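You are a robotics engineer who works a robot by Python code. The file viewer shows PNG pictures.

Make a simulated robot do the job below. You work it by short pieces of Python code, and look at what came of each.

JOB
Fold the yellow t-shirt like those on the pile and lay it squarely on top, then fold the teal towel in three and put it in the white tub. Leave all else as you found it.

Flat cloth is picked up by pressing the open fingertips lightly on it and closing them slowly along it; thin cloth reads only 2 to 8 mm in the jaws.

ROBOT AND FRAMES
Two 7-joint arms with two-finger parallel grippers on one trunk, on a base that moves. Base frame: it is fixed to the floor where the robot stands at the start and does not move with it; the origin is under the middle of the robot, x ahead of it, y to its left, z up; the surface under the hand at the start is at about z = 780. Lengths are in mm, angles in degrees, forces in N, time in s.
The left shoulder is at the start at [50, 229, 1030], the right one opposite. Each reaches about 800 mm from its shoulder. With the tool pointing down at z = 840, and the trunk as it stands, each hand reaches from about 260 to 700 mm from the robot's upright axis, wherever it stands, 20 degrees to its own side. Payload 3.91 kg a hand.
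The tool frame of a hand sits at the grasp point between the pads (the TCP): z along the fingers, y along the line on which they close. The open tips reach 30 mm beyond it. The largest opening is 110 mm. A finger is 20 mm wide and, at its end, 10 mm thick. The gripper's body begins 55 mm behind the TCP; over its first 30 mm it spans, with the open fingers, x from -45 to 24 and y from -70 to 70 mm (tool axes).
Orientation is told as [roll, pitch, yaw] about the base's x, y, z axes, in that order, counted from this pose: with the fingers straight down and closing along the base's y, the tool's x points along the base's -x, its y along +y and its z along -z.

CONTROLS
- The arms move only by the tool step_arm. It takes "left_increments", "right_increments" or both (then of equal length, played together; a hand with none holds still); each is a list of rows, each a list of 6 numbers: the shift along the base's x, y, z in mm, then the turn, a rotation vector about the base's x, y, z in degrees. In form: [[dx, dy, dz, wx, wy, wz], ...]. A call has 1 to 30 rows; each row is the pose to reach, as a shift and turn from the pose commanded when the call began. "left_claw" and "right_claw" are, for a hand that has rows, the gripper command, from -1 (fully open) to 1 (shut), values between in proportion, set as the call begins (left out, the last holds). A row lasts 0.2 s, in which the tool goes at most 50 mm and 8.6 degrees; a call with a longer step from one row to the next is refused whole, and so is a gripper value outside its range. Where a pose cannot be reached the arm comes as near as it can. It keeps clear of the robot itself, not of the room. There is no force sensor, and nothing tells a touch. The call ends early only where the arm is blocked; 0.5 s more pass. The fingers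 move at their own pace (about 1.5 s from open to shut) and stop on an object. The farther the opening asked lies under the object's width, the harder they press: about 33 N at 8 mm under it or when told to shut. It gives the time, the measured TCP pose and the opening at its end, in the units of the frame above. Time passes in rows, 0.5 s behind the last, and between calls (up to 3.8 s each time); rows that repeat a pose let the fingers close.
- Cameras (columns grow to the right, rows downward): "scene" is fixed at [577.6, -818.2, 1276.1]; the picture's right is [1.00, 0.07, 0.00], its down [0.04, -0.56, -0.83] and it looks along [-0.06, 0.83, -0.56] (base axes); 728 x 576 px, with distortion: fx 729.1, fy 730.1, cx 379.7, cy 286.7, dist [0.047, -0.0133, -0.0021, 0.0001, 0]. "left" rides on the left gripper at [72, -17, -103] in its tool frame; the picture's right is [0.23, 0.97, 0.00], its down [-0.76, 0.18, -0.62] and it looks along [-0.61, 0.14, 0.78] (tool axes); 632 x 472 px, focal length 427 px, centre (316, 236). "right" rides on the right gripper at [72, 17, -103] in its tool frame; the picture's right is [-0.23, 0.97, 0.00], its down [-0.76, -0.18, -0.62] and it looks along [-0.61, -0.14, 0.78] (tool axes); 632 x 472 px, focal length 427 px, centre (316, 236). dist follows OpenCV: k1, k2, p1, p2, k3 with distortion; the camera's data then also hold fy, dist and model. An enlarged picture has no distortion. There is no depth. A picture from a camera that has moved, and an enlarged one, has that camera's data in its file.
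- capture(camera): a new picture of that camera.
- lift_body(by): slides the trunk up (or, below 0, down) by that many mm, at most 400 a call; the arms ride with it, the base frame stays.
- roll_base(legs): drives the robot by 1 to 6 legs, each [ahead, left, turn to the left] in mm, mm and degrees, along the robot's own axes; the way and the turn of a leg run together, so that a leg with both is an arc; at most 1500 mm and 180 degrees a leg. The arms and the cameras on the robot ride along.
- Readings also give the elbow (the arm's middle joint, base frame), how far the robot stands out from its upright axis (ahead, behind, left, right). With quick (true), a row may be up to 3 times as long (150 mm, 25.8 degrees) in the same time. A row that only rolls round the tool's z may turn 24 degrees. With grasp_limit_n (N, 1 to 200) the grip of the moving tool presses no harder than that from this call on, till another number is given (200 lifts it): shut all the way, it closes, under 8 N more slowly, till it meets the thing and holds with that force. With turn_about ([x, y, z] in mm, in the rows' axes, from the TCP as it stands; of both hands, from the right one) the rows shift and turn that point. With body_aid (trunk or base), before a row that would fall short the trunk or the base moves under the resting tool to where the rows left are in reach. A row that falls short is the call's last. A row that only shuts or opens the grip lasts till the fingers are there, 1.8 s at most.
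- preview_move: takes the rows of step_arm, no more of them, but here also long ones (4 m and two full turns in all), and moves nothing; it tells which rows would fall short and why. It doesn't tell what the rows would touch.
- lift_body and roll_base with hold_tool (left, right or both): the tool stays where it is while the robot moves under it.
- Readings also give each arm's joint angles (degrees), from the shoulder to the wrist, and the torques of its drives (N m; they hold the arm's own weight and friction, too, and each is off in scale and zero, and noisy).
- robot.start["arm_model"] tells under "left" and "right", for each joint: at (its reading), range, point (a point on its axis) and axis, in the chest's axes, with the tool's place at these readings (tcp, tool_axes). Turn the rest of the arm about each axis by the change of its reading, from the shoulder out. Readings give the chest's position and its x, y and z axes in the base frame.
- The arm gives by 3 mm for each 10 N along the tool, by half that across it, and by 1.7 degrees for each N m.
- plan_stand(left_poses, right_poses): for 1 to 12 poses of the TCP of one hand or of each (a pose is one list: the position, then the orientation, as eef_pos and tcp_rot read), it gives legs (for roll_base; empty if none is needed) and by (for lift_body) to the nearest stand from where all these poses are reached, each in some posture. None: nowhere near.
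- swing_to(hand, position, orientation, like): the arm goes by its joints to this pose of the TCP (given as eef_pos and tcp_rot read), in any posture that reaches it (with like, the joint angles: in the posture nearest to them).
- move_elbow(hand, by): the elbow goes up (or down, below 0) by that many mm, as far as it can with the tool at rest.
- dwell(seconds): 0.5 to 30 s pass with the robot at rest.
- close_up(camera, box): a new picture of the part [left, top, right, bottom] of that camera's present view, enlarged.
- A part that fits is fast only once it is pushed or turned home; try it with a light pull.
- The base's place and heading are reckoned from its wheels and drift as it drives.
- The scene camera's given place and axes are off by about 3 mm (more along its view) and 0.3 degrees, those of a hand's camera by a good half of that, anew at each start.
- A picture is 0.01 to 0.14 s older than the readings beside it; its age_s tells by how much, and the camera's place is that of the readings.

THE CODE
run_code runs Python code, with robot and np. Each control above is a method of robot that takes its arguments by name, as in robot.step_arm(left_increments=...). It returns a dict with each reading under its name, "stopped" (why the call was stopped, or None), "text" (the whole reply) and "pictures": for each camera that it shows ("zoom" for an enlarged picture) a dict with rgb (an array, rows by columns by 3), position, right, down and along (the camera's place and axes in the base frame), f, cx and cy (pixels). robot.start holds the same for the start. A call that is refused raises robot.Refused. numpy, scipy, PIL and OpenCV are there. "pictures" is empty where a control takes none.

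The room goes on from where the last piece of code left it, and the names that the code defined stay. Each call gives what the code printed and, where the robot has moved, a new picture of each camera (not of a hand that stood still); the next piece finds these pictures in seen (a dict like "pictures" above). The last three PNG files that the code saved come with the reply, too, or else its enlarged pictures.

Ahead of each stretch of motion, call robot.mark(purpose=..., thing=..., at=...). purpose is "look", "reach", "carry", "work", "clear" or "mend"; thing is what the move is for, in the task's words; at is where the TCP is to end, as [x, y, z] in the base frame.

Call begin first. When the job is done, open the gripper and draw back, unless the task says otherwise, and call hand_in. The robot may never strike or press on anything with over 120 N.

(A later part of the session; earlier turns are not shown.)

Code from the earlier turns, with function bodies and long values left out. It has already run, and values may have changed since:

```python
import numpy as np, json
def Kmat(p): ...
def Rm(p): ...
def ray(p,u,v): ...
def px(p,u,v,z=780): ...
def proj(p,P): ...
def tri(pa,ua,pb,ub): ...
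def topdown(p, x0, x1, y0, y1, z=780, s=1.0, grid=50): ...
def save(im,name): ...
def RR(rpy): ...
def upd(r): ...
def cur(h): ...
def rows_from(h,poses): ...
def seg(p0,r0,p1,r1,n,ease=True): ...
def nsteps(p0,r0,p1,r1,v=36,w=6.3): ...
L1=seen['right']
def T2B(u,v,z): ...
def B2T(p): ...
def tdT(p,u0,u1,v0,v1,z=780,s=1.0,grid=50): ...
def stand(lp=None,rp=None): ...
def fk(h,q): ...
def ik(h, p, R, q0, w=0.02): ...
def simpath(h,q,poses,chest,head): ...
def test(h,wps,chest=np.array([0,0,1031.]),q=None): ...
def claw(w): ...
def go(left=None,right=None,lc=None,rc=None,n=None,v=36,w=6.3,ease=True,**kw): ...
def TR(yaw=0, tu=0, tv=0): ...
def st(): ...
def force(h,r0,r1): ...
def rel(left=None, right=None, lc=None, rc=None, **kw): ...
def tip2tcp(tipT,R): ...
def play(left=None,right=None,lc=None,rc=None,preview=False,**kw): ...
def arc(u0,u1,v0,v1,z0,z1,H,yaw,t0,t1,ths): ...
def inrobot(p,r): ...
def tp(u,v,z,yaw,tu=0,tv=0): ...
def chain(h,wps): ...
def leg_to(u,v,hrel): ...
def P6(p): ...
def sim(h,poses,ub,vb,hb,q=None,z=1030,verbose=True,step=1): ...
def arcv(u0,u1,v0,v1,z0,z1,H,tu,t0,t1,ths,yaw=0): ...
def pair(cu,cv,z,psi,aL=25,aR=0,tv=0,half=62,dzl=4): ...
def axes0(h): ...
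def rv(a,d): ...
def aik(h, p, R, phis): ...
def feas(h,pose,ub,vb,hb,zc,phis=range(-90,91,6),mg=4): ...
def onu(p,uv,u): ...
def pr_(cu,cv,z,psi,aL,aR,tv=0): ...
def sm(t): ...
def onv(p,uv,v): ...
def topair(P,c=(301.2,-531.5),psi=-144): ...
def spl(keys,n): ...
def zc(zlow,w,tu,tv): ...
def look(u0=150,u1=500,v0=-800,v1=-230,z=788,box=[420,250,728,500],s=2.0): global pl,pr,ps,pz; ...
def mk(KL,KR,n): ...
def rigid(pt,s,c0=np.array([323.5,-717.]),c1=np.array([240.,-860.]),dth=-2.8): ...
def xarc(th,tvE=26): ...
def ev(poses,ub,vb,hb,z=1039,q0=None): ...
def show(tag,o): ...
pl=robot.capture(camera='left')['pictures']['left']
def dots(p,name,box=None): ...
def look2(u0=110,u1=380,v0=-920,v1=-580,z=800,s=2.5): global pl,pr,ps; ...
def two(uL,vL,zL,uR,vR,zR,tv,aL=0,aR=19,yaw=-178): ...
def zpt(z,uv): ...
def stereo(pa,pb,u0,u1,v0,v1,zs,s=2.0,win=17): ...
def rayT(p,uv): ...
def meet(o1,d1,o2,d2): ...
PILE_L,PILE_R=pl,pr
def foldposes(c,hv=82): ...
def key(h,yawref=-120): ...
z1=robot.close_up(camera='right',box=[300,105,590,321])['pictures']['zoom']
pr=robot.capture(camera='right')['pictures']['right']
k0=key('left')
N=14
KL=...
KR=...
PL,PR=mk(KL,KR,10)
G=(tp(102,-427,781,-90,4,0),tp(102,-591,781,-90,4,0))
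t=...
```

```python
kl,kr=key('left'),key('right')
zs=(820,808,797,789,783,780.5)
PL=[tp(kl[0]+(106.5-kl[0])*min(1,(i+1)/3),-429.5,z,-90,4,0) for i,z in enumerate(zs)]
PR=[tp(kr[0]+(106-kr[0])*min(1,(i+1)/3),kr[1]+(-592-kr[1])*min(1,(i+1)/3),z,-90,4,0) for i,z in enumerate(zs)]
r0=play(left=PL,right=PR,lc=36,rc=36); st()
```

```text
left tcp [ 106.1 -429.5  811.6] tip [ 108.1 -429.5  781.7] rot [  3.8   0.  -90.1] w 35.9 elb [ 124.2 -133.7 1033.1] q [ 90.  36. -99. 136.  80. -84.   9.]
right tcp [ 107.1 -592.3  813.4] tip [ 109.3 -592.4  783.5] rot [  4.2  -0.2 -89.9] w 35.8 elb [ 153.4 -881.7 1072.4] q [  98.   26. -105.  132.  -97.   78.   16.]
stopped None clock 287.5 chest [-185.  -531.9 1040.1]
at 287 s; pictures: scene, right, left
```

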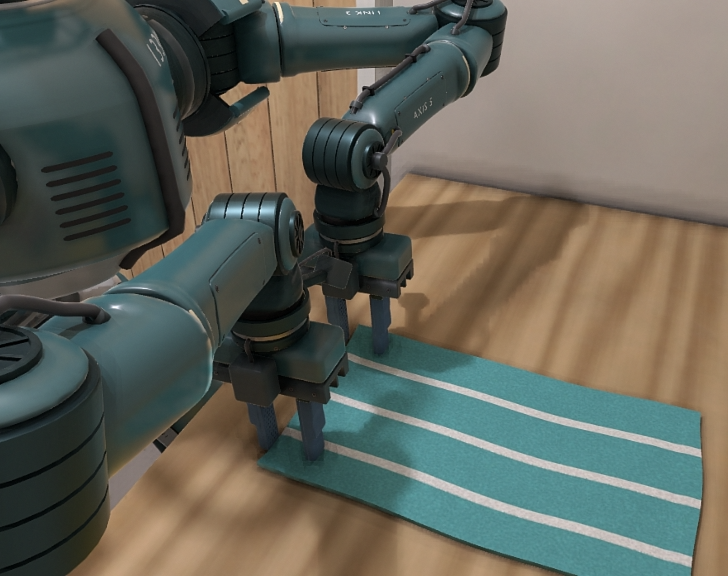

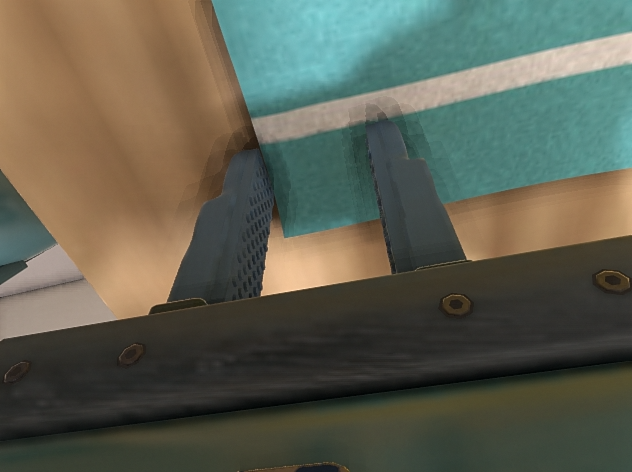

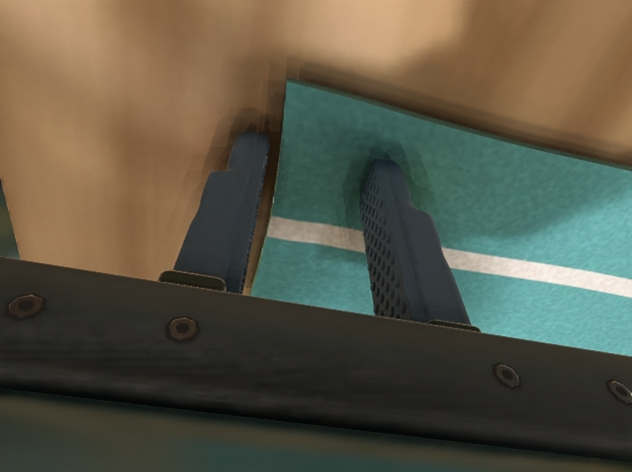

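```python
robot.mark(purpose='reach',thing='teal towel (pinch near edge)',at=[float(x) for x in tp(123,-429.5,782,-90,4,0)[0]])
r1=rel(left=[[5.5,0,-1]],right=[[5,0,-2.5]],lc=24,rc=24); print(force('left',r0,r1),force('right',r0,r1))
r2=rel(left=[[5.5,0,0]],right=[[5.5,0,0]],lc=13,rc=13)
r3=rel(left=[[4,0,0.5],[4,0,0.5]],right=[[4,0,0.5],[4,0,0.5]],lc=0,rc=0); st(); print(force('left',r0,r3),force('right',r0,r3))
```

```text
[-0.2 -0.8  1.5] [-0.8  1.5  1.2]
left tcp [ 121.4 -429.9  813.5] tip [ 123.4 -430.   783.6] rot [  3.8  -0.2 -90. ] w 4.5 elb [ 121.2 -131.6 1034.3] q [ 90.  37. -98. 133.  80. -84.   6.]
right tcp [ 120.  -593.7  813.7] tip [ 122.1 -593.6  783.8] rot [  4.    0.1 -90.1] w 3.8 elb [ 150.7 -884.3 1074.9] q [  98.   27. -105.  130.  -96.   78.   13.]
stopped None clock 290.0 chest [-185.4 -531.7 1039.8]
[-0.8  0.8 -0.5] [-2.4  3.6  1. ]
at 290 s; pictures: scene, right, left
```

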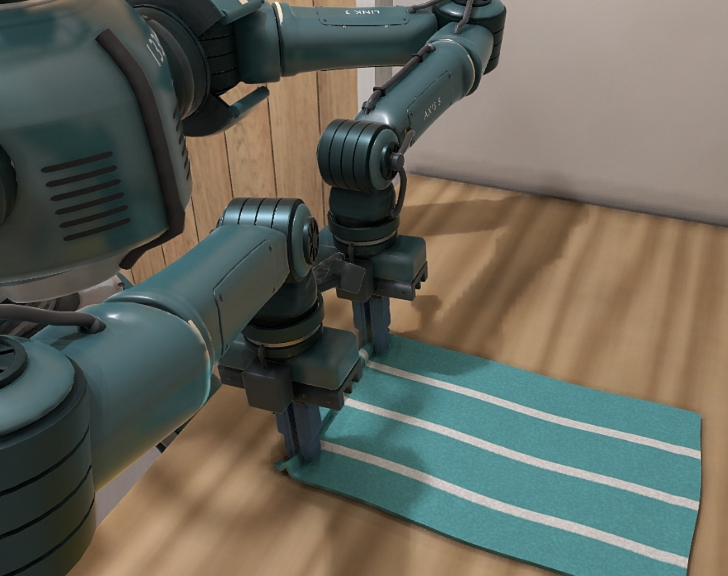

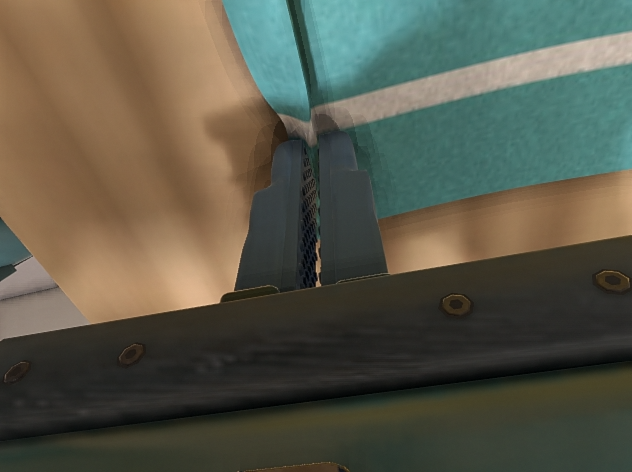

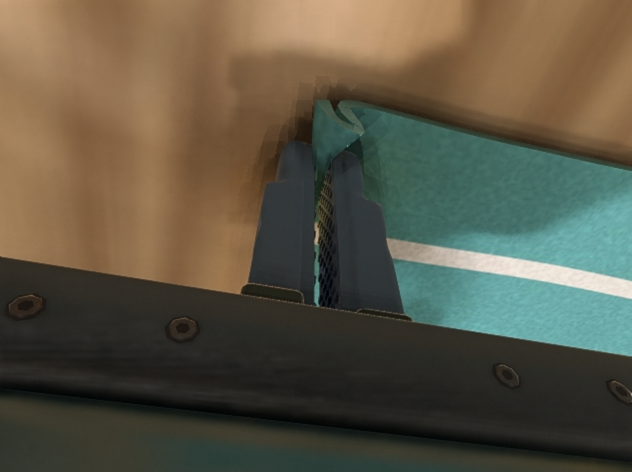

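```python
kl,kr=key('left'),key('right')
ths=[10,26,44,62,80,98,116,134,152,168,180]
def tarc(k,u1,v1,z1,H,t1):
    out=[]
    for th in ths:
        s=(1-np.cos(np.radians(th)))/2; f=th/180
        out.append(tp(k[0]+(u1-k[0])*s,k[1]+(v1-k[1])*s,k[2]+(z1-k[2])*s+H*np.sin(np.radians(th)),-90,k[4]+(t1-k[4])*f**1.3,0))
    return out
PL=tarc(kl,280,-434,799,58,-30); PR=tarc(kr,280,-598,799,58,-30)
show('p',ev(list(zip(PL,PR))[::2],-185.4,-531.7,0.5,z=1039))
t=robot.preview_move(left_increments=rows_from('left',PL),right_increments=rows_from('right',PR))['text']; print(t)
if t.startswith('every row'):
    robot.mark(purpose='work',thing='teal towel (fold the near third over)',at=[float(x) for x in PL[-1][0]])
    r=play(left=PL,right=PR); st(); look(u0=120,u1=470,v0=-680,v1=-360,z=787,box=None,s=2.5)
```

```text
p l err 0 j2 15..37 j4 61..133 j7 -43..6 elbv -236..-131 | r err 0 j2 12..29 j4 59..129 j7 -42..12 elbv -892..-804
every row is in reach
left tcp [ 293.3 -432.4  821.7] tip [ 278.3 -432.4  795.7] rot [-30.   -0.1 -89.9] w 4.2 elb [ 163.9 -232.5 1016.6] q [  86.   16.  -93.   62.  110. -105.  -43.]
right tcp [ 296.5 -597.4  820.6] tip [ 281.6 -597.5  794.5] rot [-29.7  -0.2 -90. ] w 3.7 elb [ 171.2 -800.5 1028.2] q [ 89.  12. -99.  59. -64. 102. -42.]
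stopped None clock 292.7 chest [-185.5 -531.6 1037.8]
at 294 s; pictures: scene, right, left, td.png
```

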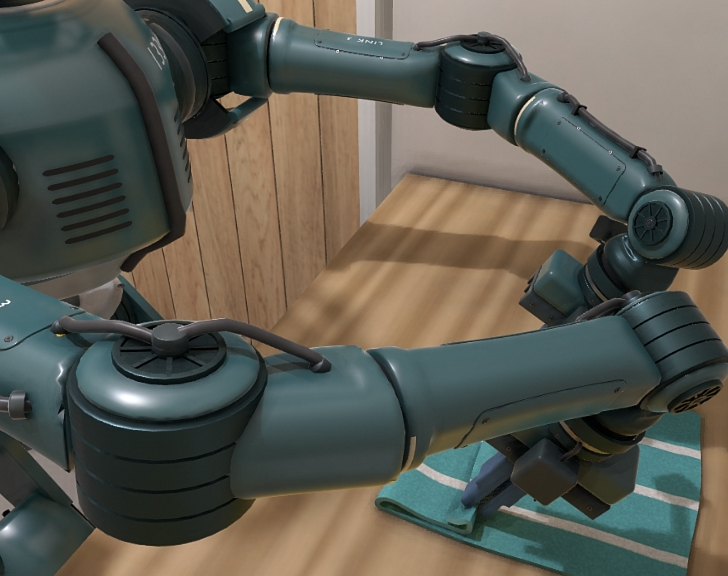

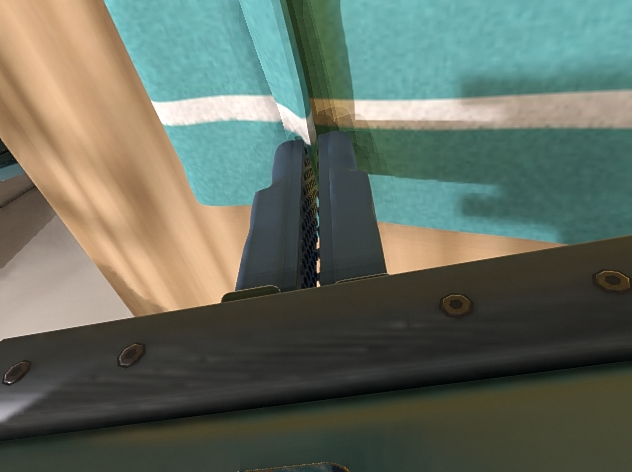

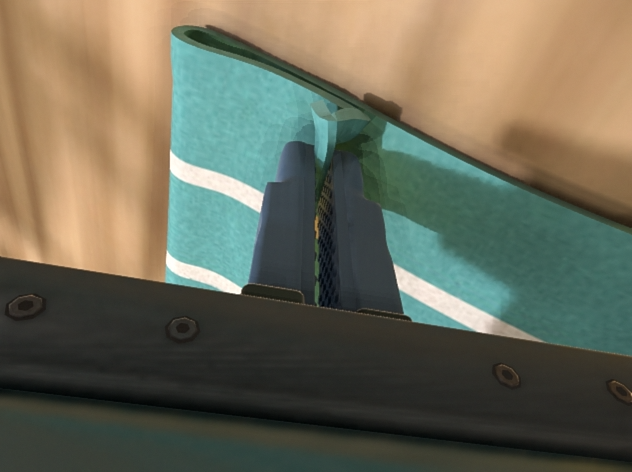

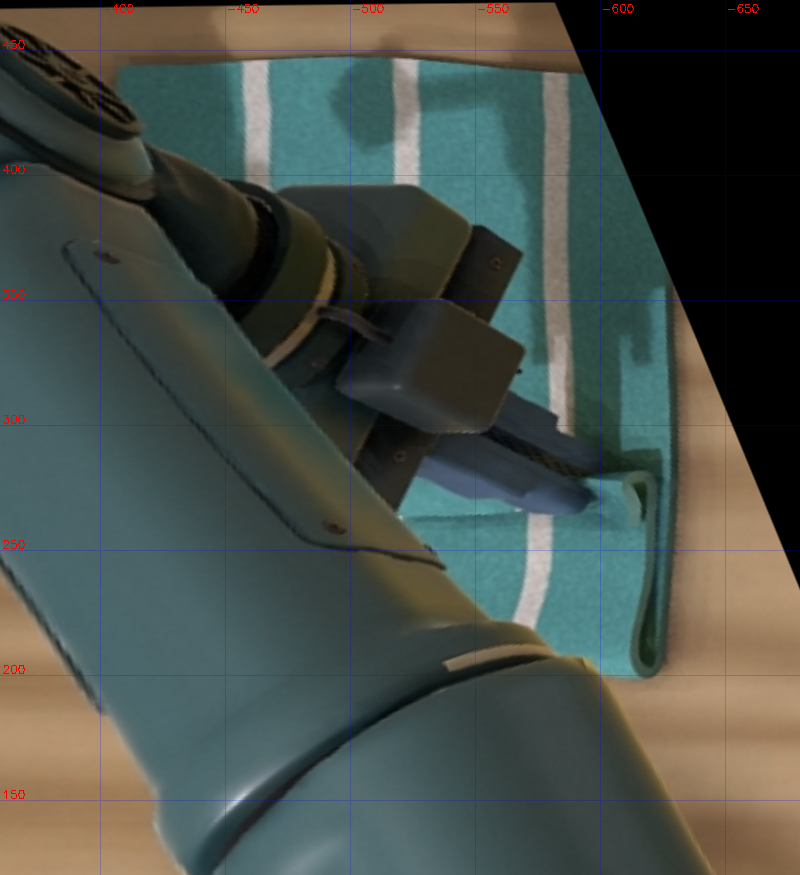

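```python
kl,kr=key('left'),key('right')
def brush(k,v1,sgn=1):
    rows=[(2,797.5,-26),(10,795.5,-18),(20,793.5,-10),(32,792.5,-4),(46,792.5,-2),(62,798,-2),(90,815,-2),(122,826,-3),(148,827,-4),(157,824,-4)]
    return [tp(280+du,k[1]+(v1-k[1])*max(0,(i-4)/5),z,-90,tu,0) for i,(du,z,tu) in enumerate(rows)]
PL=brush(kl,-433); PR=brush(kr,-596)
G=(tp(438,-433,781,-90,-4,0),tp(436,-596,781,-90,-4,0))
show('p',ev([(PL[-1],PR[-1]),G],-185.5,-531.6,0.5,z=1038))
t=robot.preview_move(left_increments=rows_from('left',PL+seg(*PL[-1],*G[0],3)),right_increments=rows_from('right',PR+seg(*PR[-1],*G[1],3)))['text']; print(t)
```

```text
p l err 0 j2 -2..-1 j4 22..25 j7 -66..-65 elbv -331..-324 | r err 0 j2 -6..-6 j4 18..19 j7 -65..-65 elbv -705..-704
every row is in reach
at 294 s; pictures: scene
```

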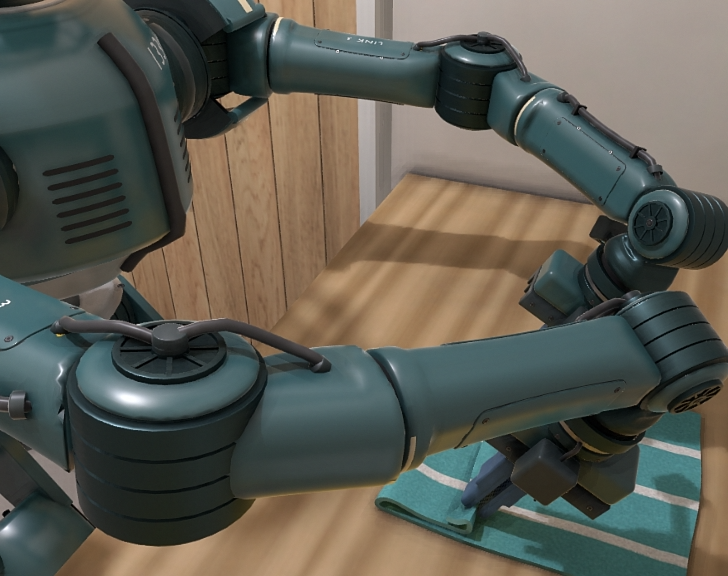

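```python
robot.mark(purpose='reach',thing='teal towel (let go of the near edge, go to the far edge)',at=[float(x) for x in G[0][0]])
r=play(left=PL,right=PR,lc=20,rc=20); st(); look(u0=120,u1=470,v0=-680,v1=-360,z=787,box=[350,420,600,576],s=2.5)
```

```text
left tcp [ 438.9 -434.4  853. ] tip [ 436.9 -434.1  823.1] rot [ -3.8   0.4 -90.1] w 20.2 elb [ 172.9 -324.5 1042.9] q [ 91.  -1. -92.  25.  94. -94. -64.]
right tcp [ 437.7 -597.1  852.9] tip [ 435.7 -597.2  823. ] rot [ -3.9  -0.3 -90. ] w 19.4 elb [ 174.2 -707.9 1044.4] q [  92.   -5. -100.   21.  -78.   92.  -64.]
stopped None clock 296.7 chest [-185.4 -531.6 1038.2]
at 297 s; pictures: scene, right, left, td.png, z.png
```

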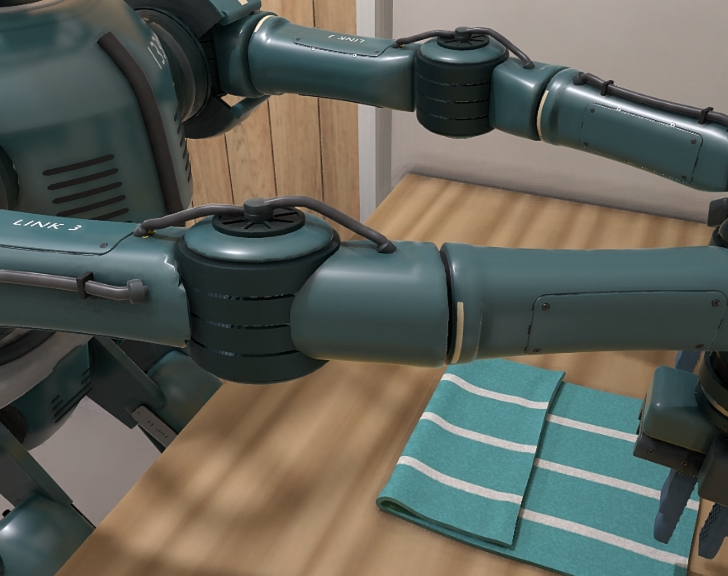

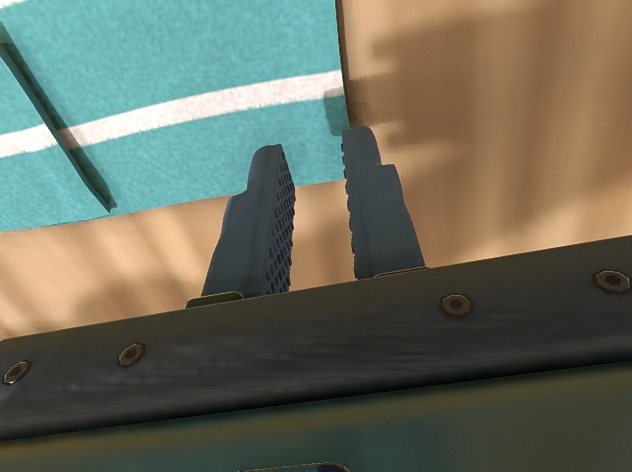

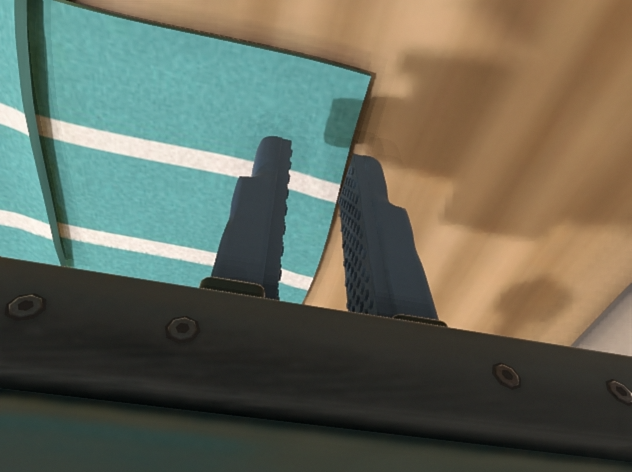

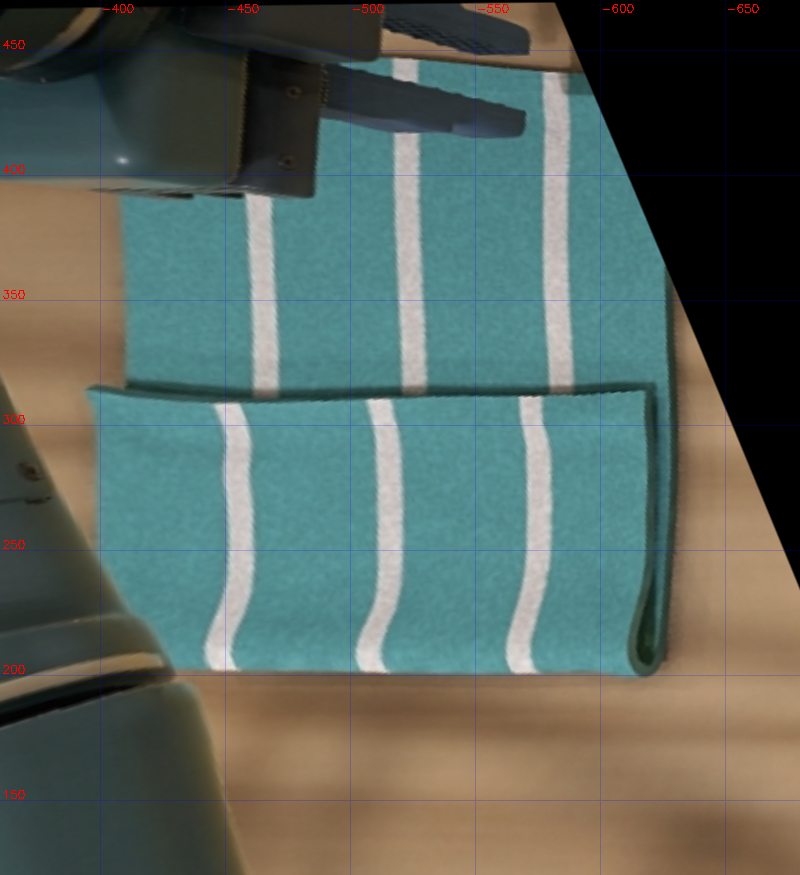

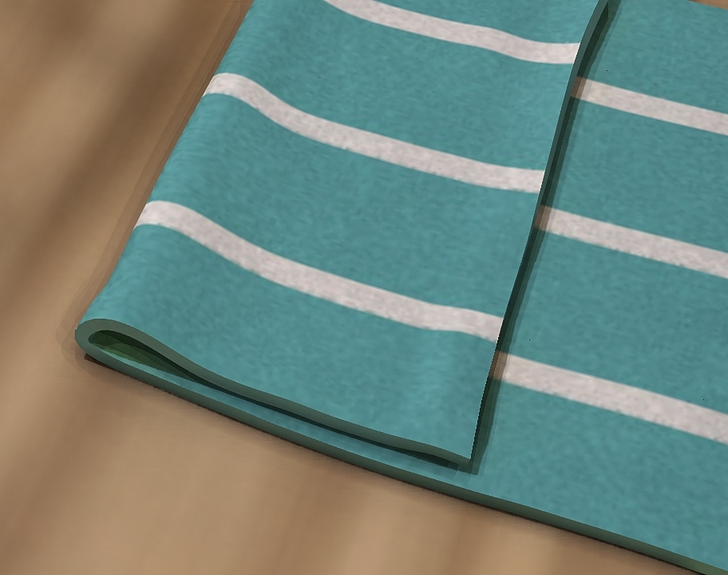

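```python
f=lambda p,L,z: [np.round(B2T(px(p,*uv,z=z))[:2],1).tolist() for uv in L]
print('left far edge',f(pl,[(371,74),(358,118),(345,170),(306,300)],784),'flap edge',f(pl,[(26,5),(38,125),(60,250)],791))
print('right far edge',f(pr,[(336,3),(343,80),(345,120),(343,181)],784),'flap edge',f(pr,[(3,45),(65,145),(108,210)],791))
```

```text
left far edge [[451.1, -410.3], [451.3, -429.0], [452.6, -454.4], [453.5, -542.6]] flap edge [[321.0, -415.7], [317.5, -464.3], [317.4, -536.9]]
right far edge [[450.7, -556.4], [447.8, -584.0], [445.4, -600.8], [438.8, -630.4]] flap edge [[323.8, -541.4], [322.1, -584.3], [322.0, -620.6]]
at 297 s; pictures: none, as the robot has not moved
```

```python
kl,kr=key('left'),key('right')
zs=(812,799,789,783,780.5)
PL=[tp(kl[0]+(439-kl[0])*min(1,(i+1)/3),kl[1]+(-438-kl[1])*min(1,(i+1)/3),z,-90,-4,0) for i,z in enumerate(zs)]
PR=[tp(kr[0]+(434-kr[0])*min(1,(i+1)/3),kr[1]+(-601-kr[1])*min(1,(i+1)/3),z,-92,-4,0) for i,z in enumerate(zs)]
r0=play(left=PL,right=PR,lc=36,rc=36); st()
```

```text
left tcp [ 442.  -437.   812.7] tip [ 439.8 -437.1  782.8] rot [ -4.2  -0.2 -90.1] w 36.3 elb [ 170.9 -352.4 1019.7] q [ 87.  -6. -92.  15.  92. -90. -70.]
right tcp [ 435.8 -600.1  812. ] tip [ 433.6 -600.   782.1] rot [ -4.1   0.2 -91.7] w 35.3 elb [ 172.2 -714.6 1025. ] q [  88.   -4. -100.   21.  -79.   88.  -62.]
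stopped None clock 298.1 chest [-185.8 -533.1 1038.9]
at 298 s; pictures: scene, right, left
```

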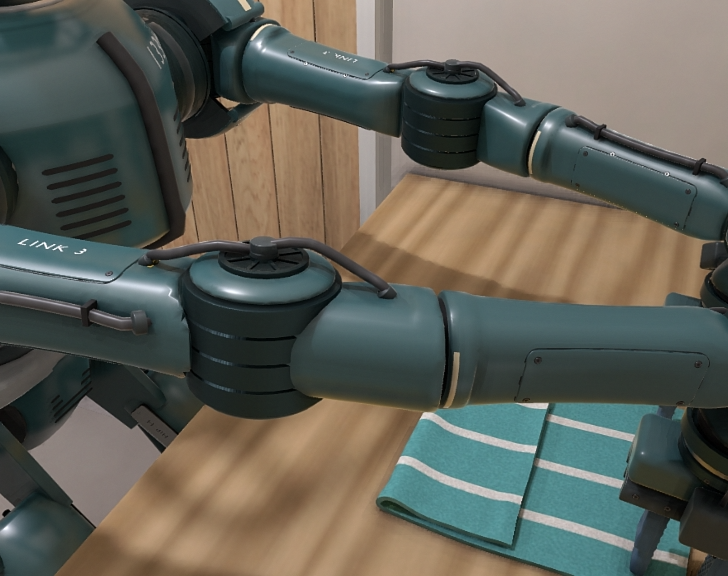

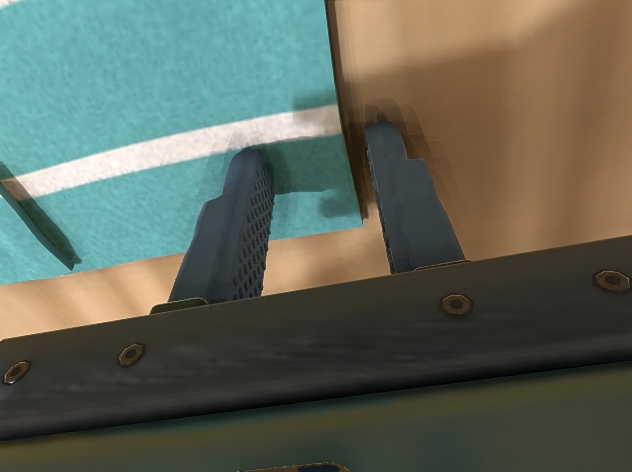

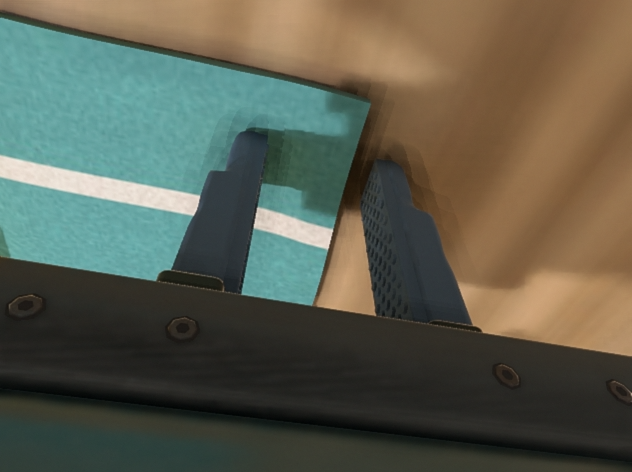

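```python
robot.mark(purpose='reach',thing='teal towel (pinch far edge)',at=[float(x) for x in tp(424,-437,782,-90,-4,0)[0]])
r1=rel(left=[[-5.5,0,-2]],right=[[-5.5,0,-1.5]],lc=24,rc=24); print(force('left',r0,r1),force('right',r0,r1))
r2=rel(left=[[-5.5,0,0]],right=[[-5.5,0,0]],lc=13,rc=13)
r3=rel(left=[[-4,0,0.5],[-4,0,0.5]],right=[[-4,0,0.5],[-4,0,0.5]],lc=0,rc=0); st(); print(force('left',r0,r3),force('right',r0,r3))
```

```text
[2.8 0.2 3.3] [0.1 0.4 1.2]
left tcp [ 427.6 -438.2  814.2] tip [ 425.5 -438.3  784.3] rot [ -4.1  -0.3 -90.1] w 4.3 elb [ 168.8 -304.3 1025.4] q [ 88.   3. -95.  33.  95. -89. -60.]
right tcp [ 422.6 -599.8  813.1] tip [ 420.5 -599.6  783.2] rot [ -4.1   0.3 -91.7] w 4.5 elb [ 179.7 -752.  1033.1] q [  90.    2. -100.   36.  -79.   87.  -55.]
stopped None clock 300.9 chest [-187.1 -531.8 1039.7]
[ 0.1 -0.   5.1] [-2.   0.5  3.5]
at 301 s; pictures: scene, right, left
```

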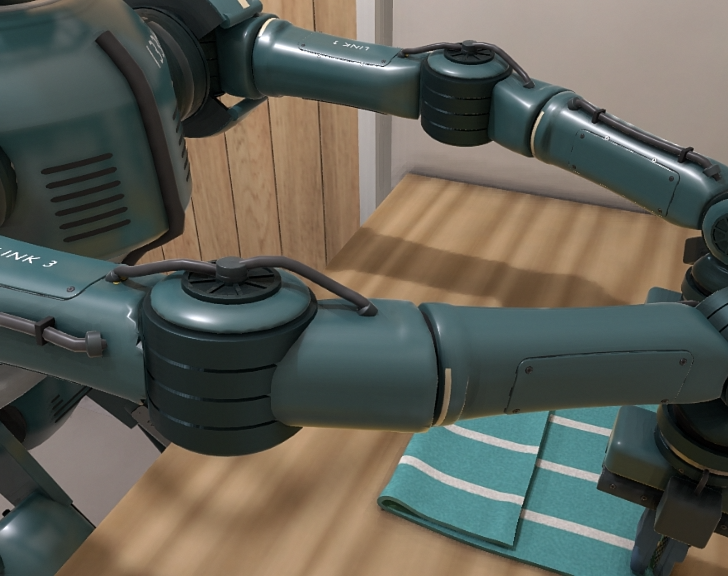

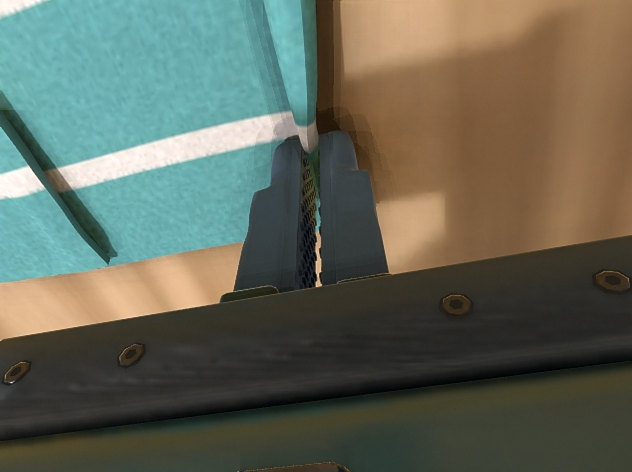

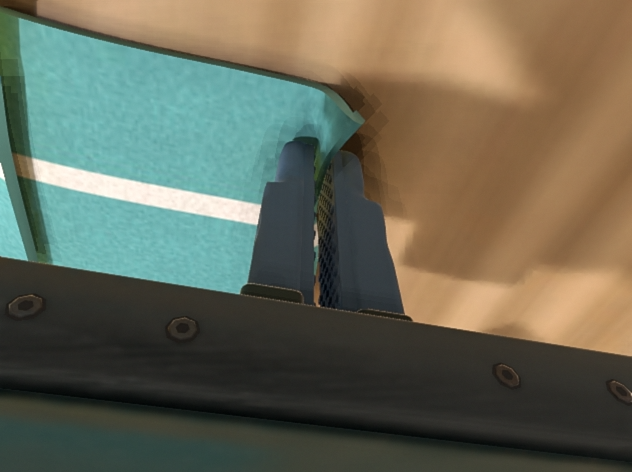

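```python
kl,kr=key('left'),key('right')
PL=tarc(kl,249,-435,805,66,30); PR=tarc(kr,250,-597,805,64,30)
show('p',ev(list(zip(PL,PR))[::2],-185.4,-531.7,0.5,z=1039))
t=robot.preview_move(left_increments=rows_from('left',PL),right_increments=rows_from('right',PR))['text']; print(t)
if t.startswith('every row'):
    robot.mark(purpose='work',thing='teal towel (fold the far third over)',at=[float(x) for x in PL[-1][0]])
    r=play(left=PL,right=PR); st(); look(u0=120,u1=470,v0=-680,v1=-360,z=790,box=[350,420,600,576],s=2.5)
```

```text
p l err 0 j2 5..35 j4 37..127 j7 -58..6 elbv -295..-140 | r err 0 j2 4..29 j4 39..124 j7 -55..13 elbv -890..-757
every row is in reach
left tcp [ 234.8 -435.   827.9] tip [ 249.7 -434.9  801.9] rot [ 29.8  -0.1 -89.6] w 4.1 elb [ 127.8 -142.6 1057.5] q [  95.   34. -105.  126.   56.  -80.    8.]
right tcp [ 232.2 -597.4  829.4] tip [ 247.1 -597.5  803.4] rot [ 29.8  -0.3 -90. ] w 3.8 elb [ 147.6 -884.1 1092.9] q [ 102.   27. -112.  124. -120.   76.   15.]
stopped None clock 306.4 chest [-185.3 -531.5 1039.9]
at 306 s; pictures: scene, right, left, td.png, z.png
```

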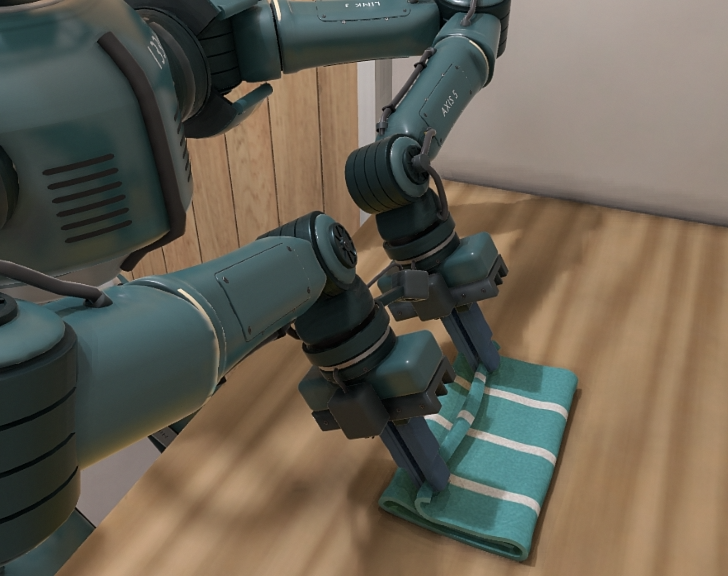

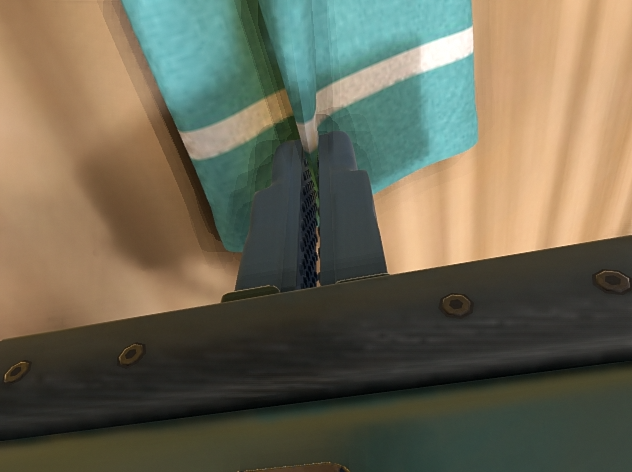

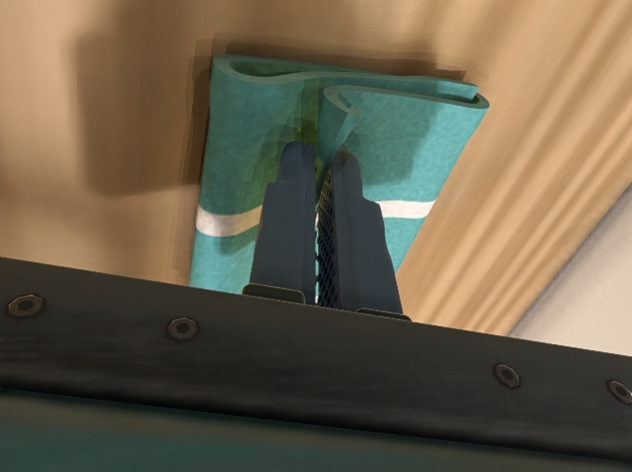

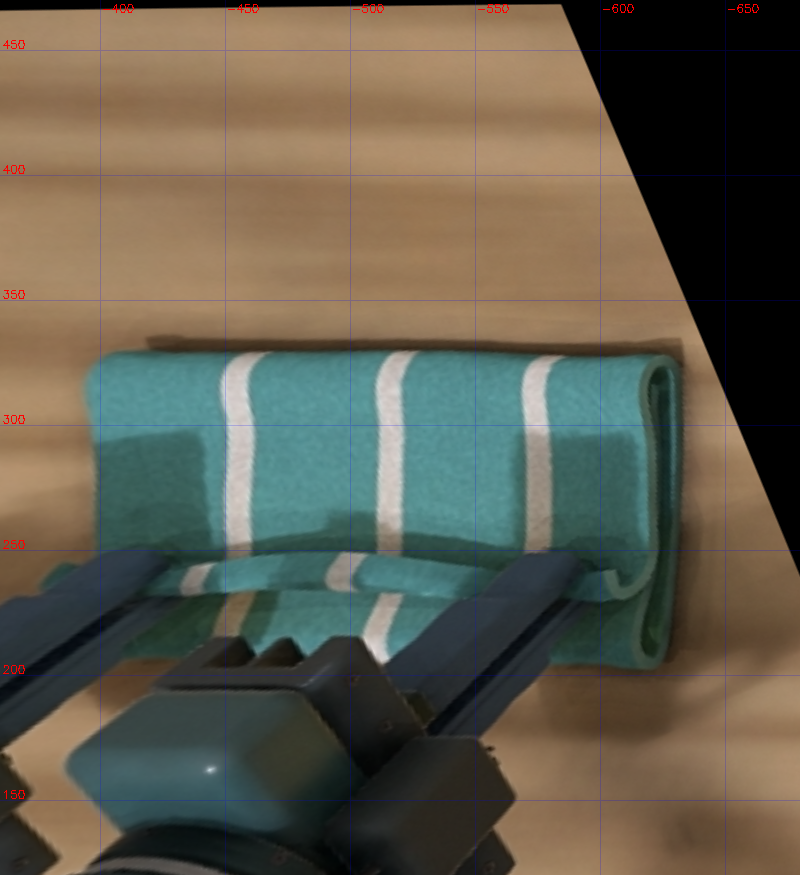

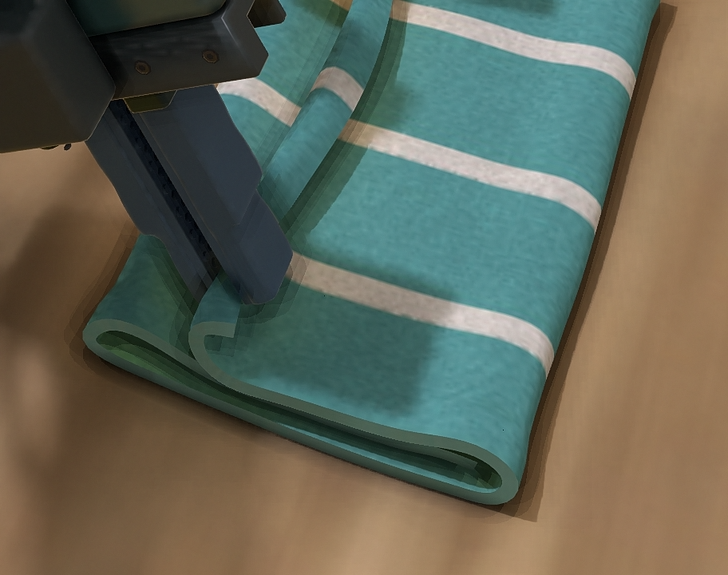

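```python
kl,kr=key('left'),key('right')
rows=[(-1,807,26),(-8,807,18),(-18,806,10),(-30,806,4),(-44,807,2),(-56,816,2)]
PL=[tp(249+du,kl[1],z,-90,tu,0) for du,z,tu in rows]+[tp(*k) for k in [(197,-425,840,-90,2,1),(220,-395,868,-90,1,3),(255,-362,890,-90,0,4),(285,-343,900,-90,0,5),(298,-338,903,-90,0,5)]]
PR=[tp(248+du,kr[1],z,-90,tu,0) for du,z,tu in rows]+[tp(*k) for k in [(192,-596,834,-90,3,0),(200,-580,843,-90,5,0),(210,-552,843,-90,8,0),(218,-527,838,-90,10,0),(220,-518,832,-90,11,0)]]
G=tp(220.5,-518,786,-90,11,0)
show('p',ev(list(zip(PL,PR))[::2]+[(PL[-1],G)],-185.4,-531.7,0.5,z=1039))
t=robot.preview_move(left_increments=rows_from('left',PL+[PL[-1]]*3),right_increments=rows_from('right',PR+seg(*PR[-1],*G,3)))['text']; print(t)
if t.startswith('every row'):
    robot.mark(purpose='reach',thing='teal towel (let go, then take the folded towel by its near side)',at=[float(x) for x in G[0]])
    r=play(left=PL,right=PR,lc=20,rc=20); st(); look(u0=120,u1=470,v0=-680,v1=-360,z=792,box=[350,420,600,576],s=2.5)
```

```text
p l err 0 j2 34..40 j4 94..124 j7 -35..4 elbv -144..-117 | r err 0 j2 13..29 j4 107..122 j7 -6..11 elbv -890..-808
every row is in reach
Traceback (most recent call last):
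  File "code200", line 11, in <module>
    r=play(left=PL,right=PR,lc=20,rc=20); st(); look(u0=120,u1=470,v0=-680,v1=-360,z=792,box=[350,420,600,576],s=2.5)
  File "code19", line 11, in play
    return upd(robot.step_arm(**a,**kw))
               ~~~~~~~~~~~~~~^^^^^^^^^^
Refused: row 9 steps farther than a row can; nothing moved
at 306 s; pictures: scene
```

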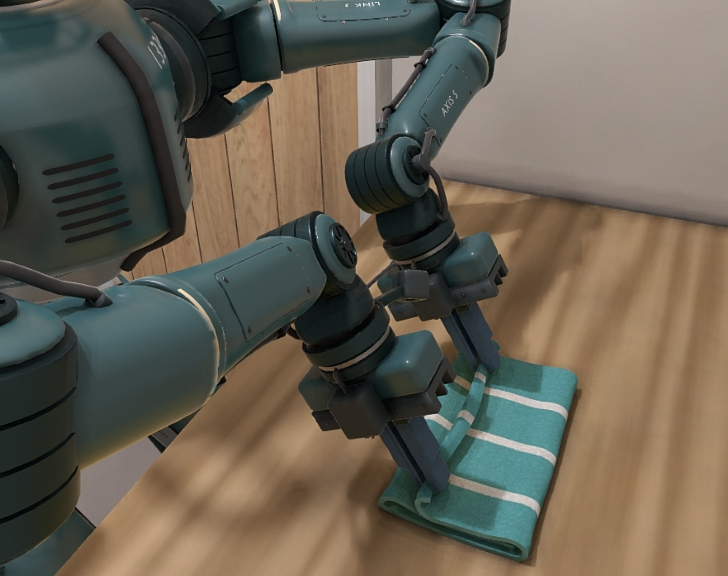

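```python
PL=PL[:6]+[tp(*k) for k in [(197,-425,840,-90,2,1),(218,-397,864,-90,1,3),(248,-368,884,-90,0,4),(278,-346,897,-90,0,5),(295,-339,901,-90,0,5)]]
r=play(left=PL,right=PR,lc=20,rc=20); st(); look(u0=120,u1=470,v0=-680,v1=-360,z=792,box=[350,420,600,576],s=2.5)
```

```text
left tcp [ 293.4 -339.6  928.5] tip [ 293.4 -336.9  898.6] rot [  0.    5.1 -90.4] w 19.8 elb [ 107.1 -121.4 1098.3] q [104.  39. -95.  95.  98. -97. -35.]
right tcp [ 215.5 -517.9  858.6] tip [ 221.2 -517.9  829.2] rot [ 11.    0.1 -90.3] w 19.4 elb [ 163.8 -809.5 1110.1] q [ 104.   13. -103.  107.  -90.   77.    4.]
stopped None clock 309.1 chest [-185.1 -531.2 1036.9]
at 309 s; pictures: scene, right, left, td.png, z.png
```

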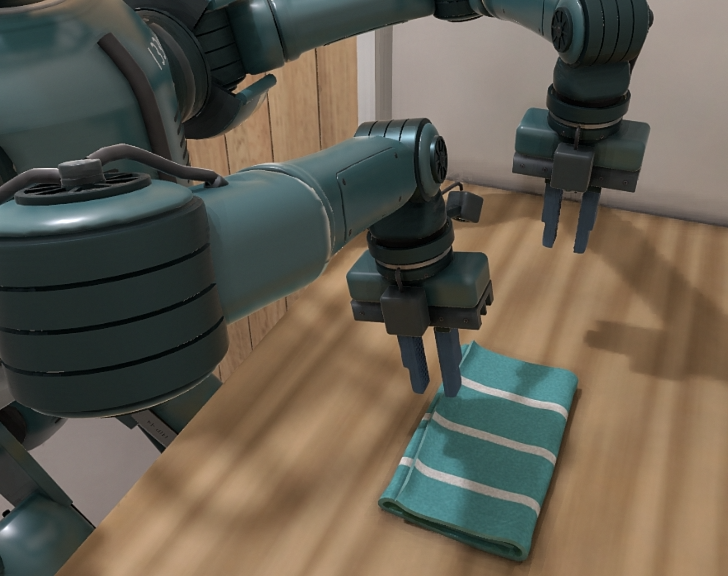

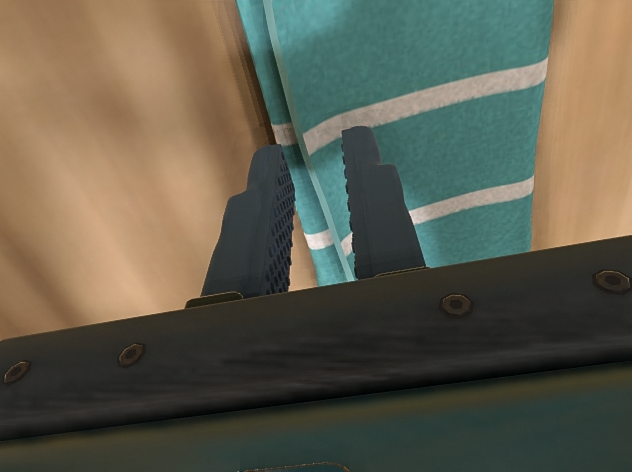

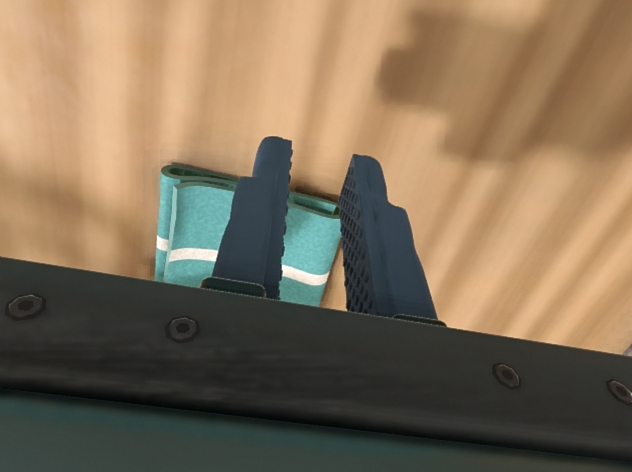

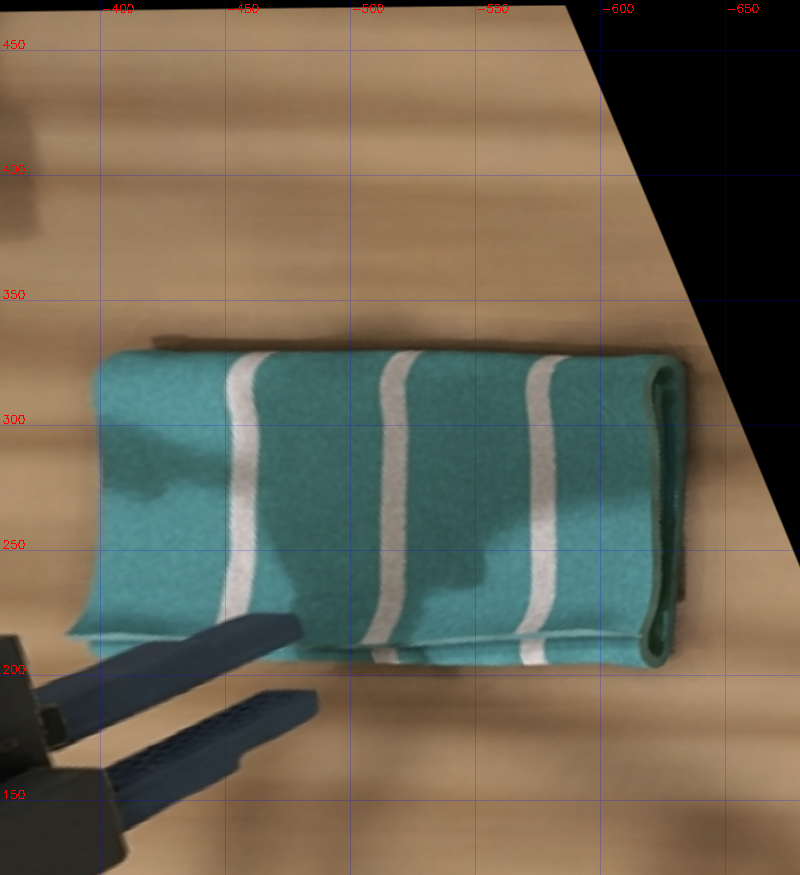

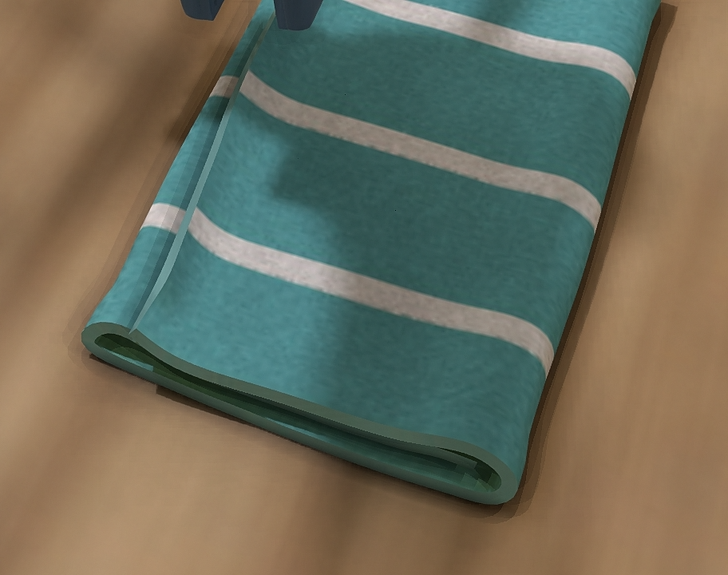

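```python
print('fold',f(pr,[(238,3),(272,128),(306,240)],790),'flap edge',f(pr,[(266,3),(303,145),(341,248)],804))
print('far fold',f(pr,[(553,3),(547,70),(534,185)],793),'mid stripe',f(pr,[(440,100)],796))
print('left end',f(pl,[(163,168),(240,182),(338,205)],790))
# the tub in earlier pictures
for k in ('L1','L16','R5','R6','R9','R29','R30'):
    p=globals()[k]; print(k,np.round(proj(p,np.array([T2B(510,-963,800)]))).tolist())
save(tdT(L1,380,640,-1150,-790,z=828,s=2,grid=25),'a.png')
```

```text
fold [[213.2, -467.0], [211.1, -515.1], [210.1, -577.7]] flap edge [[222.2, -467.6], [221.2, -520.2], [225.4, -578.1]]
far fold [[333.0, -498.8], [333.2, -525.6], [332.0, -585.4]] mid stripe [[283.0, -522.8]]
left end [[212.5, -405.6], [260.6, -405.3], [326.3, -408.6]]
L1 [[415.0, 259.0]]
L16 [[687.0, 230.0]]
R5 [[966.0, 463.0]]
R6 [[663.0, 294.0]]
R9 [[581.0, 275.0]]
R29 [[577.0, 326.0]]
R30 [[847.0, -21.0]]
at 309 s; pictures: a.png
```

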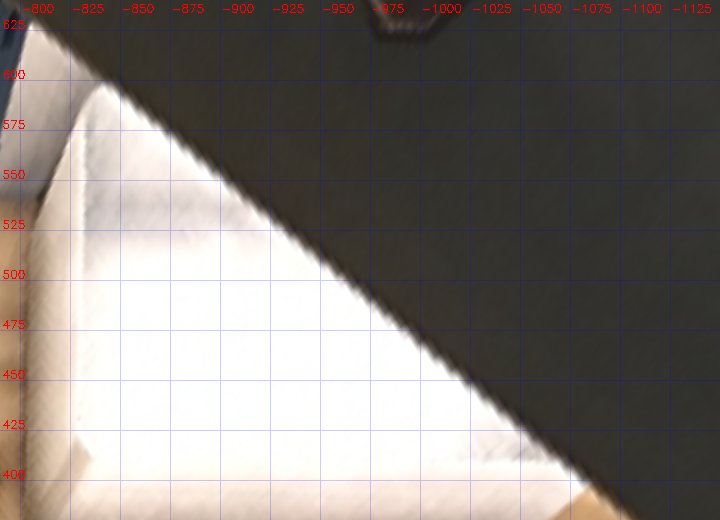

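```python
kr=key('right')
PR=[tp(kr[0]+(227-kr[0])*min(1,(i+1)/2),-517.5,z,-90.5,10.5,0) for i,z in enumerate((820,808,797,789,785))]
r0=play(right=PR,rc=46); st()
```

```text
left tcp [ 294.  -342.1  927.7] tip [ 294.1 -339.4  897.8] rot [  0.1   5.1 -90.4] w 19.8 elb [ 111.1 -121.9 1096.8] q [104.  39. -95.  95.  98. -97. -35.]
right tcp [ 222.7 -517.7  815.1] tip [ 228.3 -517.9  785.6] rot [ 10.6  -0.1 -90.6] w 45.9 elb [ 169.  -804.9 1089.5] q [ 100.   12. -108.  105.  -95.   73.    4.]
stopped None clock 310.5 chest [-184.9 -532.  1039.3]
at 311 s; pictures: scene, right
```

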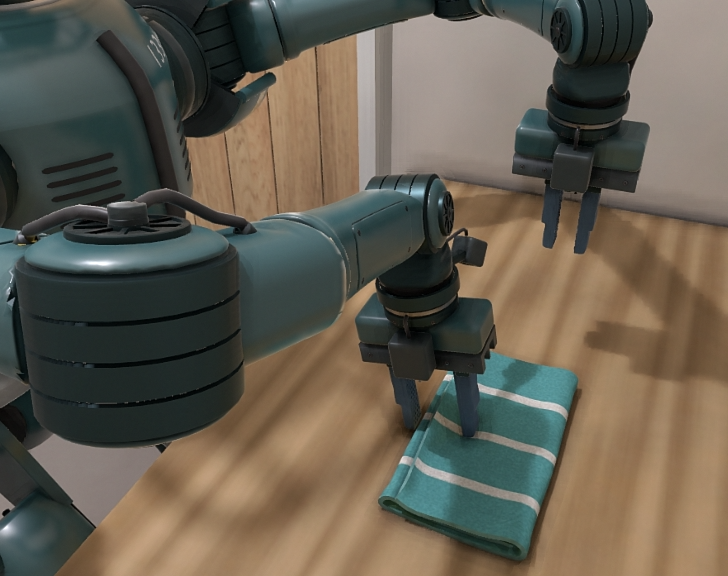

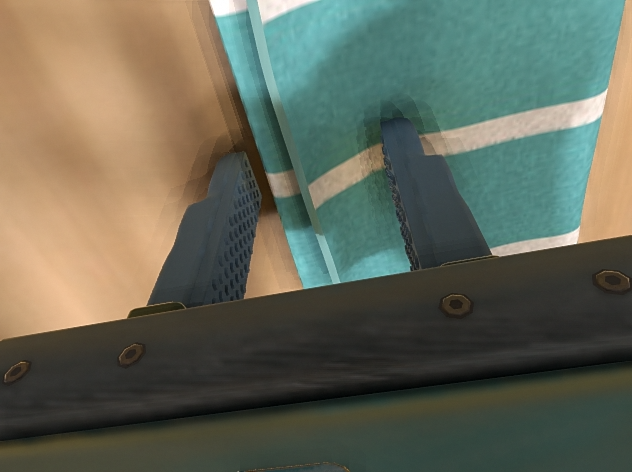

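```python
robot.mark(purpose='reach',thing='teal towel (pinch all three layers)',at=[float(x) for x in tp(247,-518,788,-90.5,10.5,0)[0]])
r1=rel(right=[[6.5,0,-1]],rc=32); print(force('right',r0,r1))
r2=rel(right=[[6.5,0,0]],rc=18); print(force('right',r0,r2))
r3=rel(right=[[5.5,0,1],[5.5,0,1.5]],rc=0); st(); print(force('right',r0,r3))
look(u0=120,u1=470,v0=-680,v1=-360,z=792,box=[350,340,620,576],s=2.5)
```

```text
[0.1 0.8 1.6]
[-2.2  0.8  4. ]
left tcp [ 293.7 -342.   928. ] tip [ 293.8 -339.3  898.1] rot [  0.1   5.1 -90.3] w 19.8 elb [ 111.1 -121.9 1096.8] q [104.  39. -95.  95.  98. -97. -35.]
right tcp [ 239.9 -516.9  817.3] tip [ 245.6 -516.8  787.8] rot [ 10.8   0.2 -90.3] w 8.2 elb [ 170.  -805.4 1085.5] q [ 100.   12. -107.  101.  -94.   73.    1.]
stopped None clock 313.3 chest [-185.2 -531.8 1039.2]
[-1.4  1.8  4.5]
at 313 s; pictures: scene, right, td.png, z.png
```

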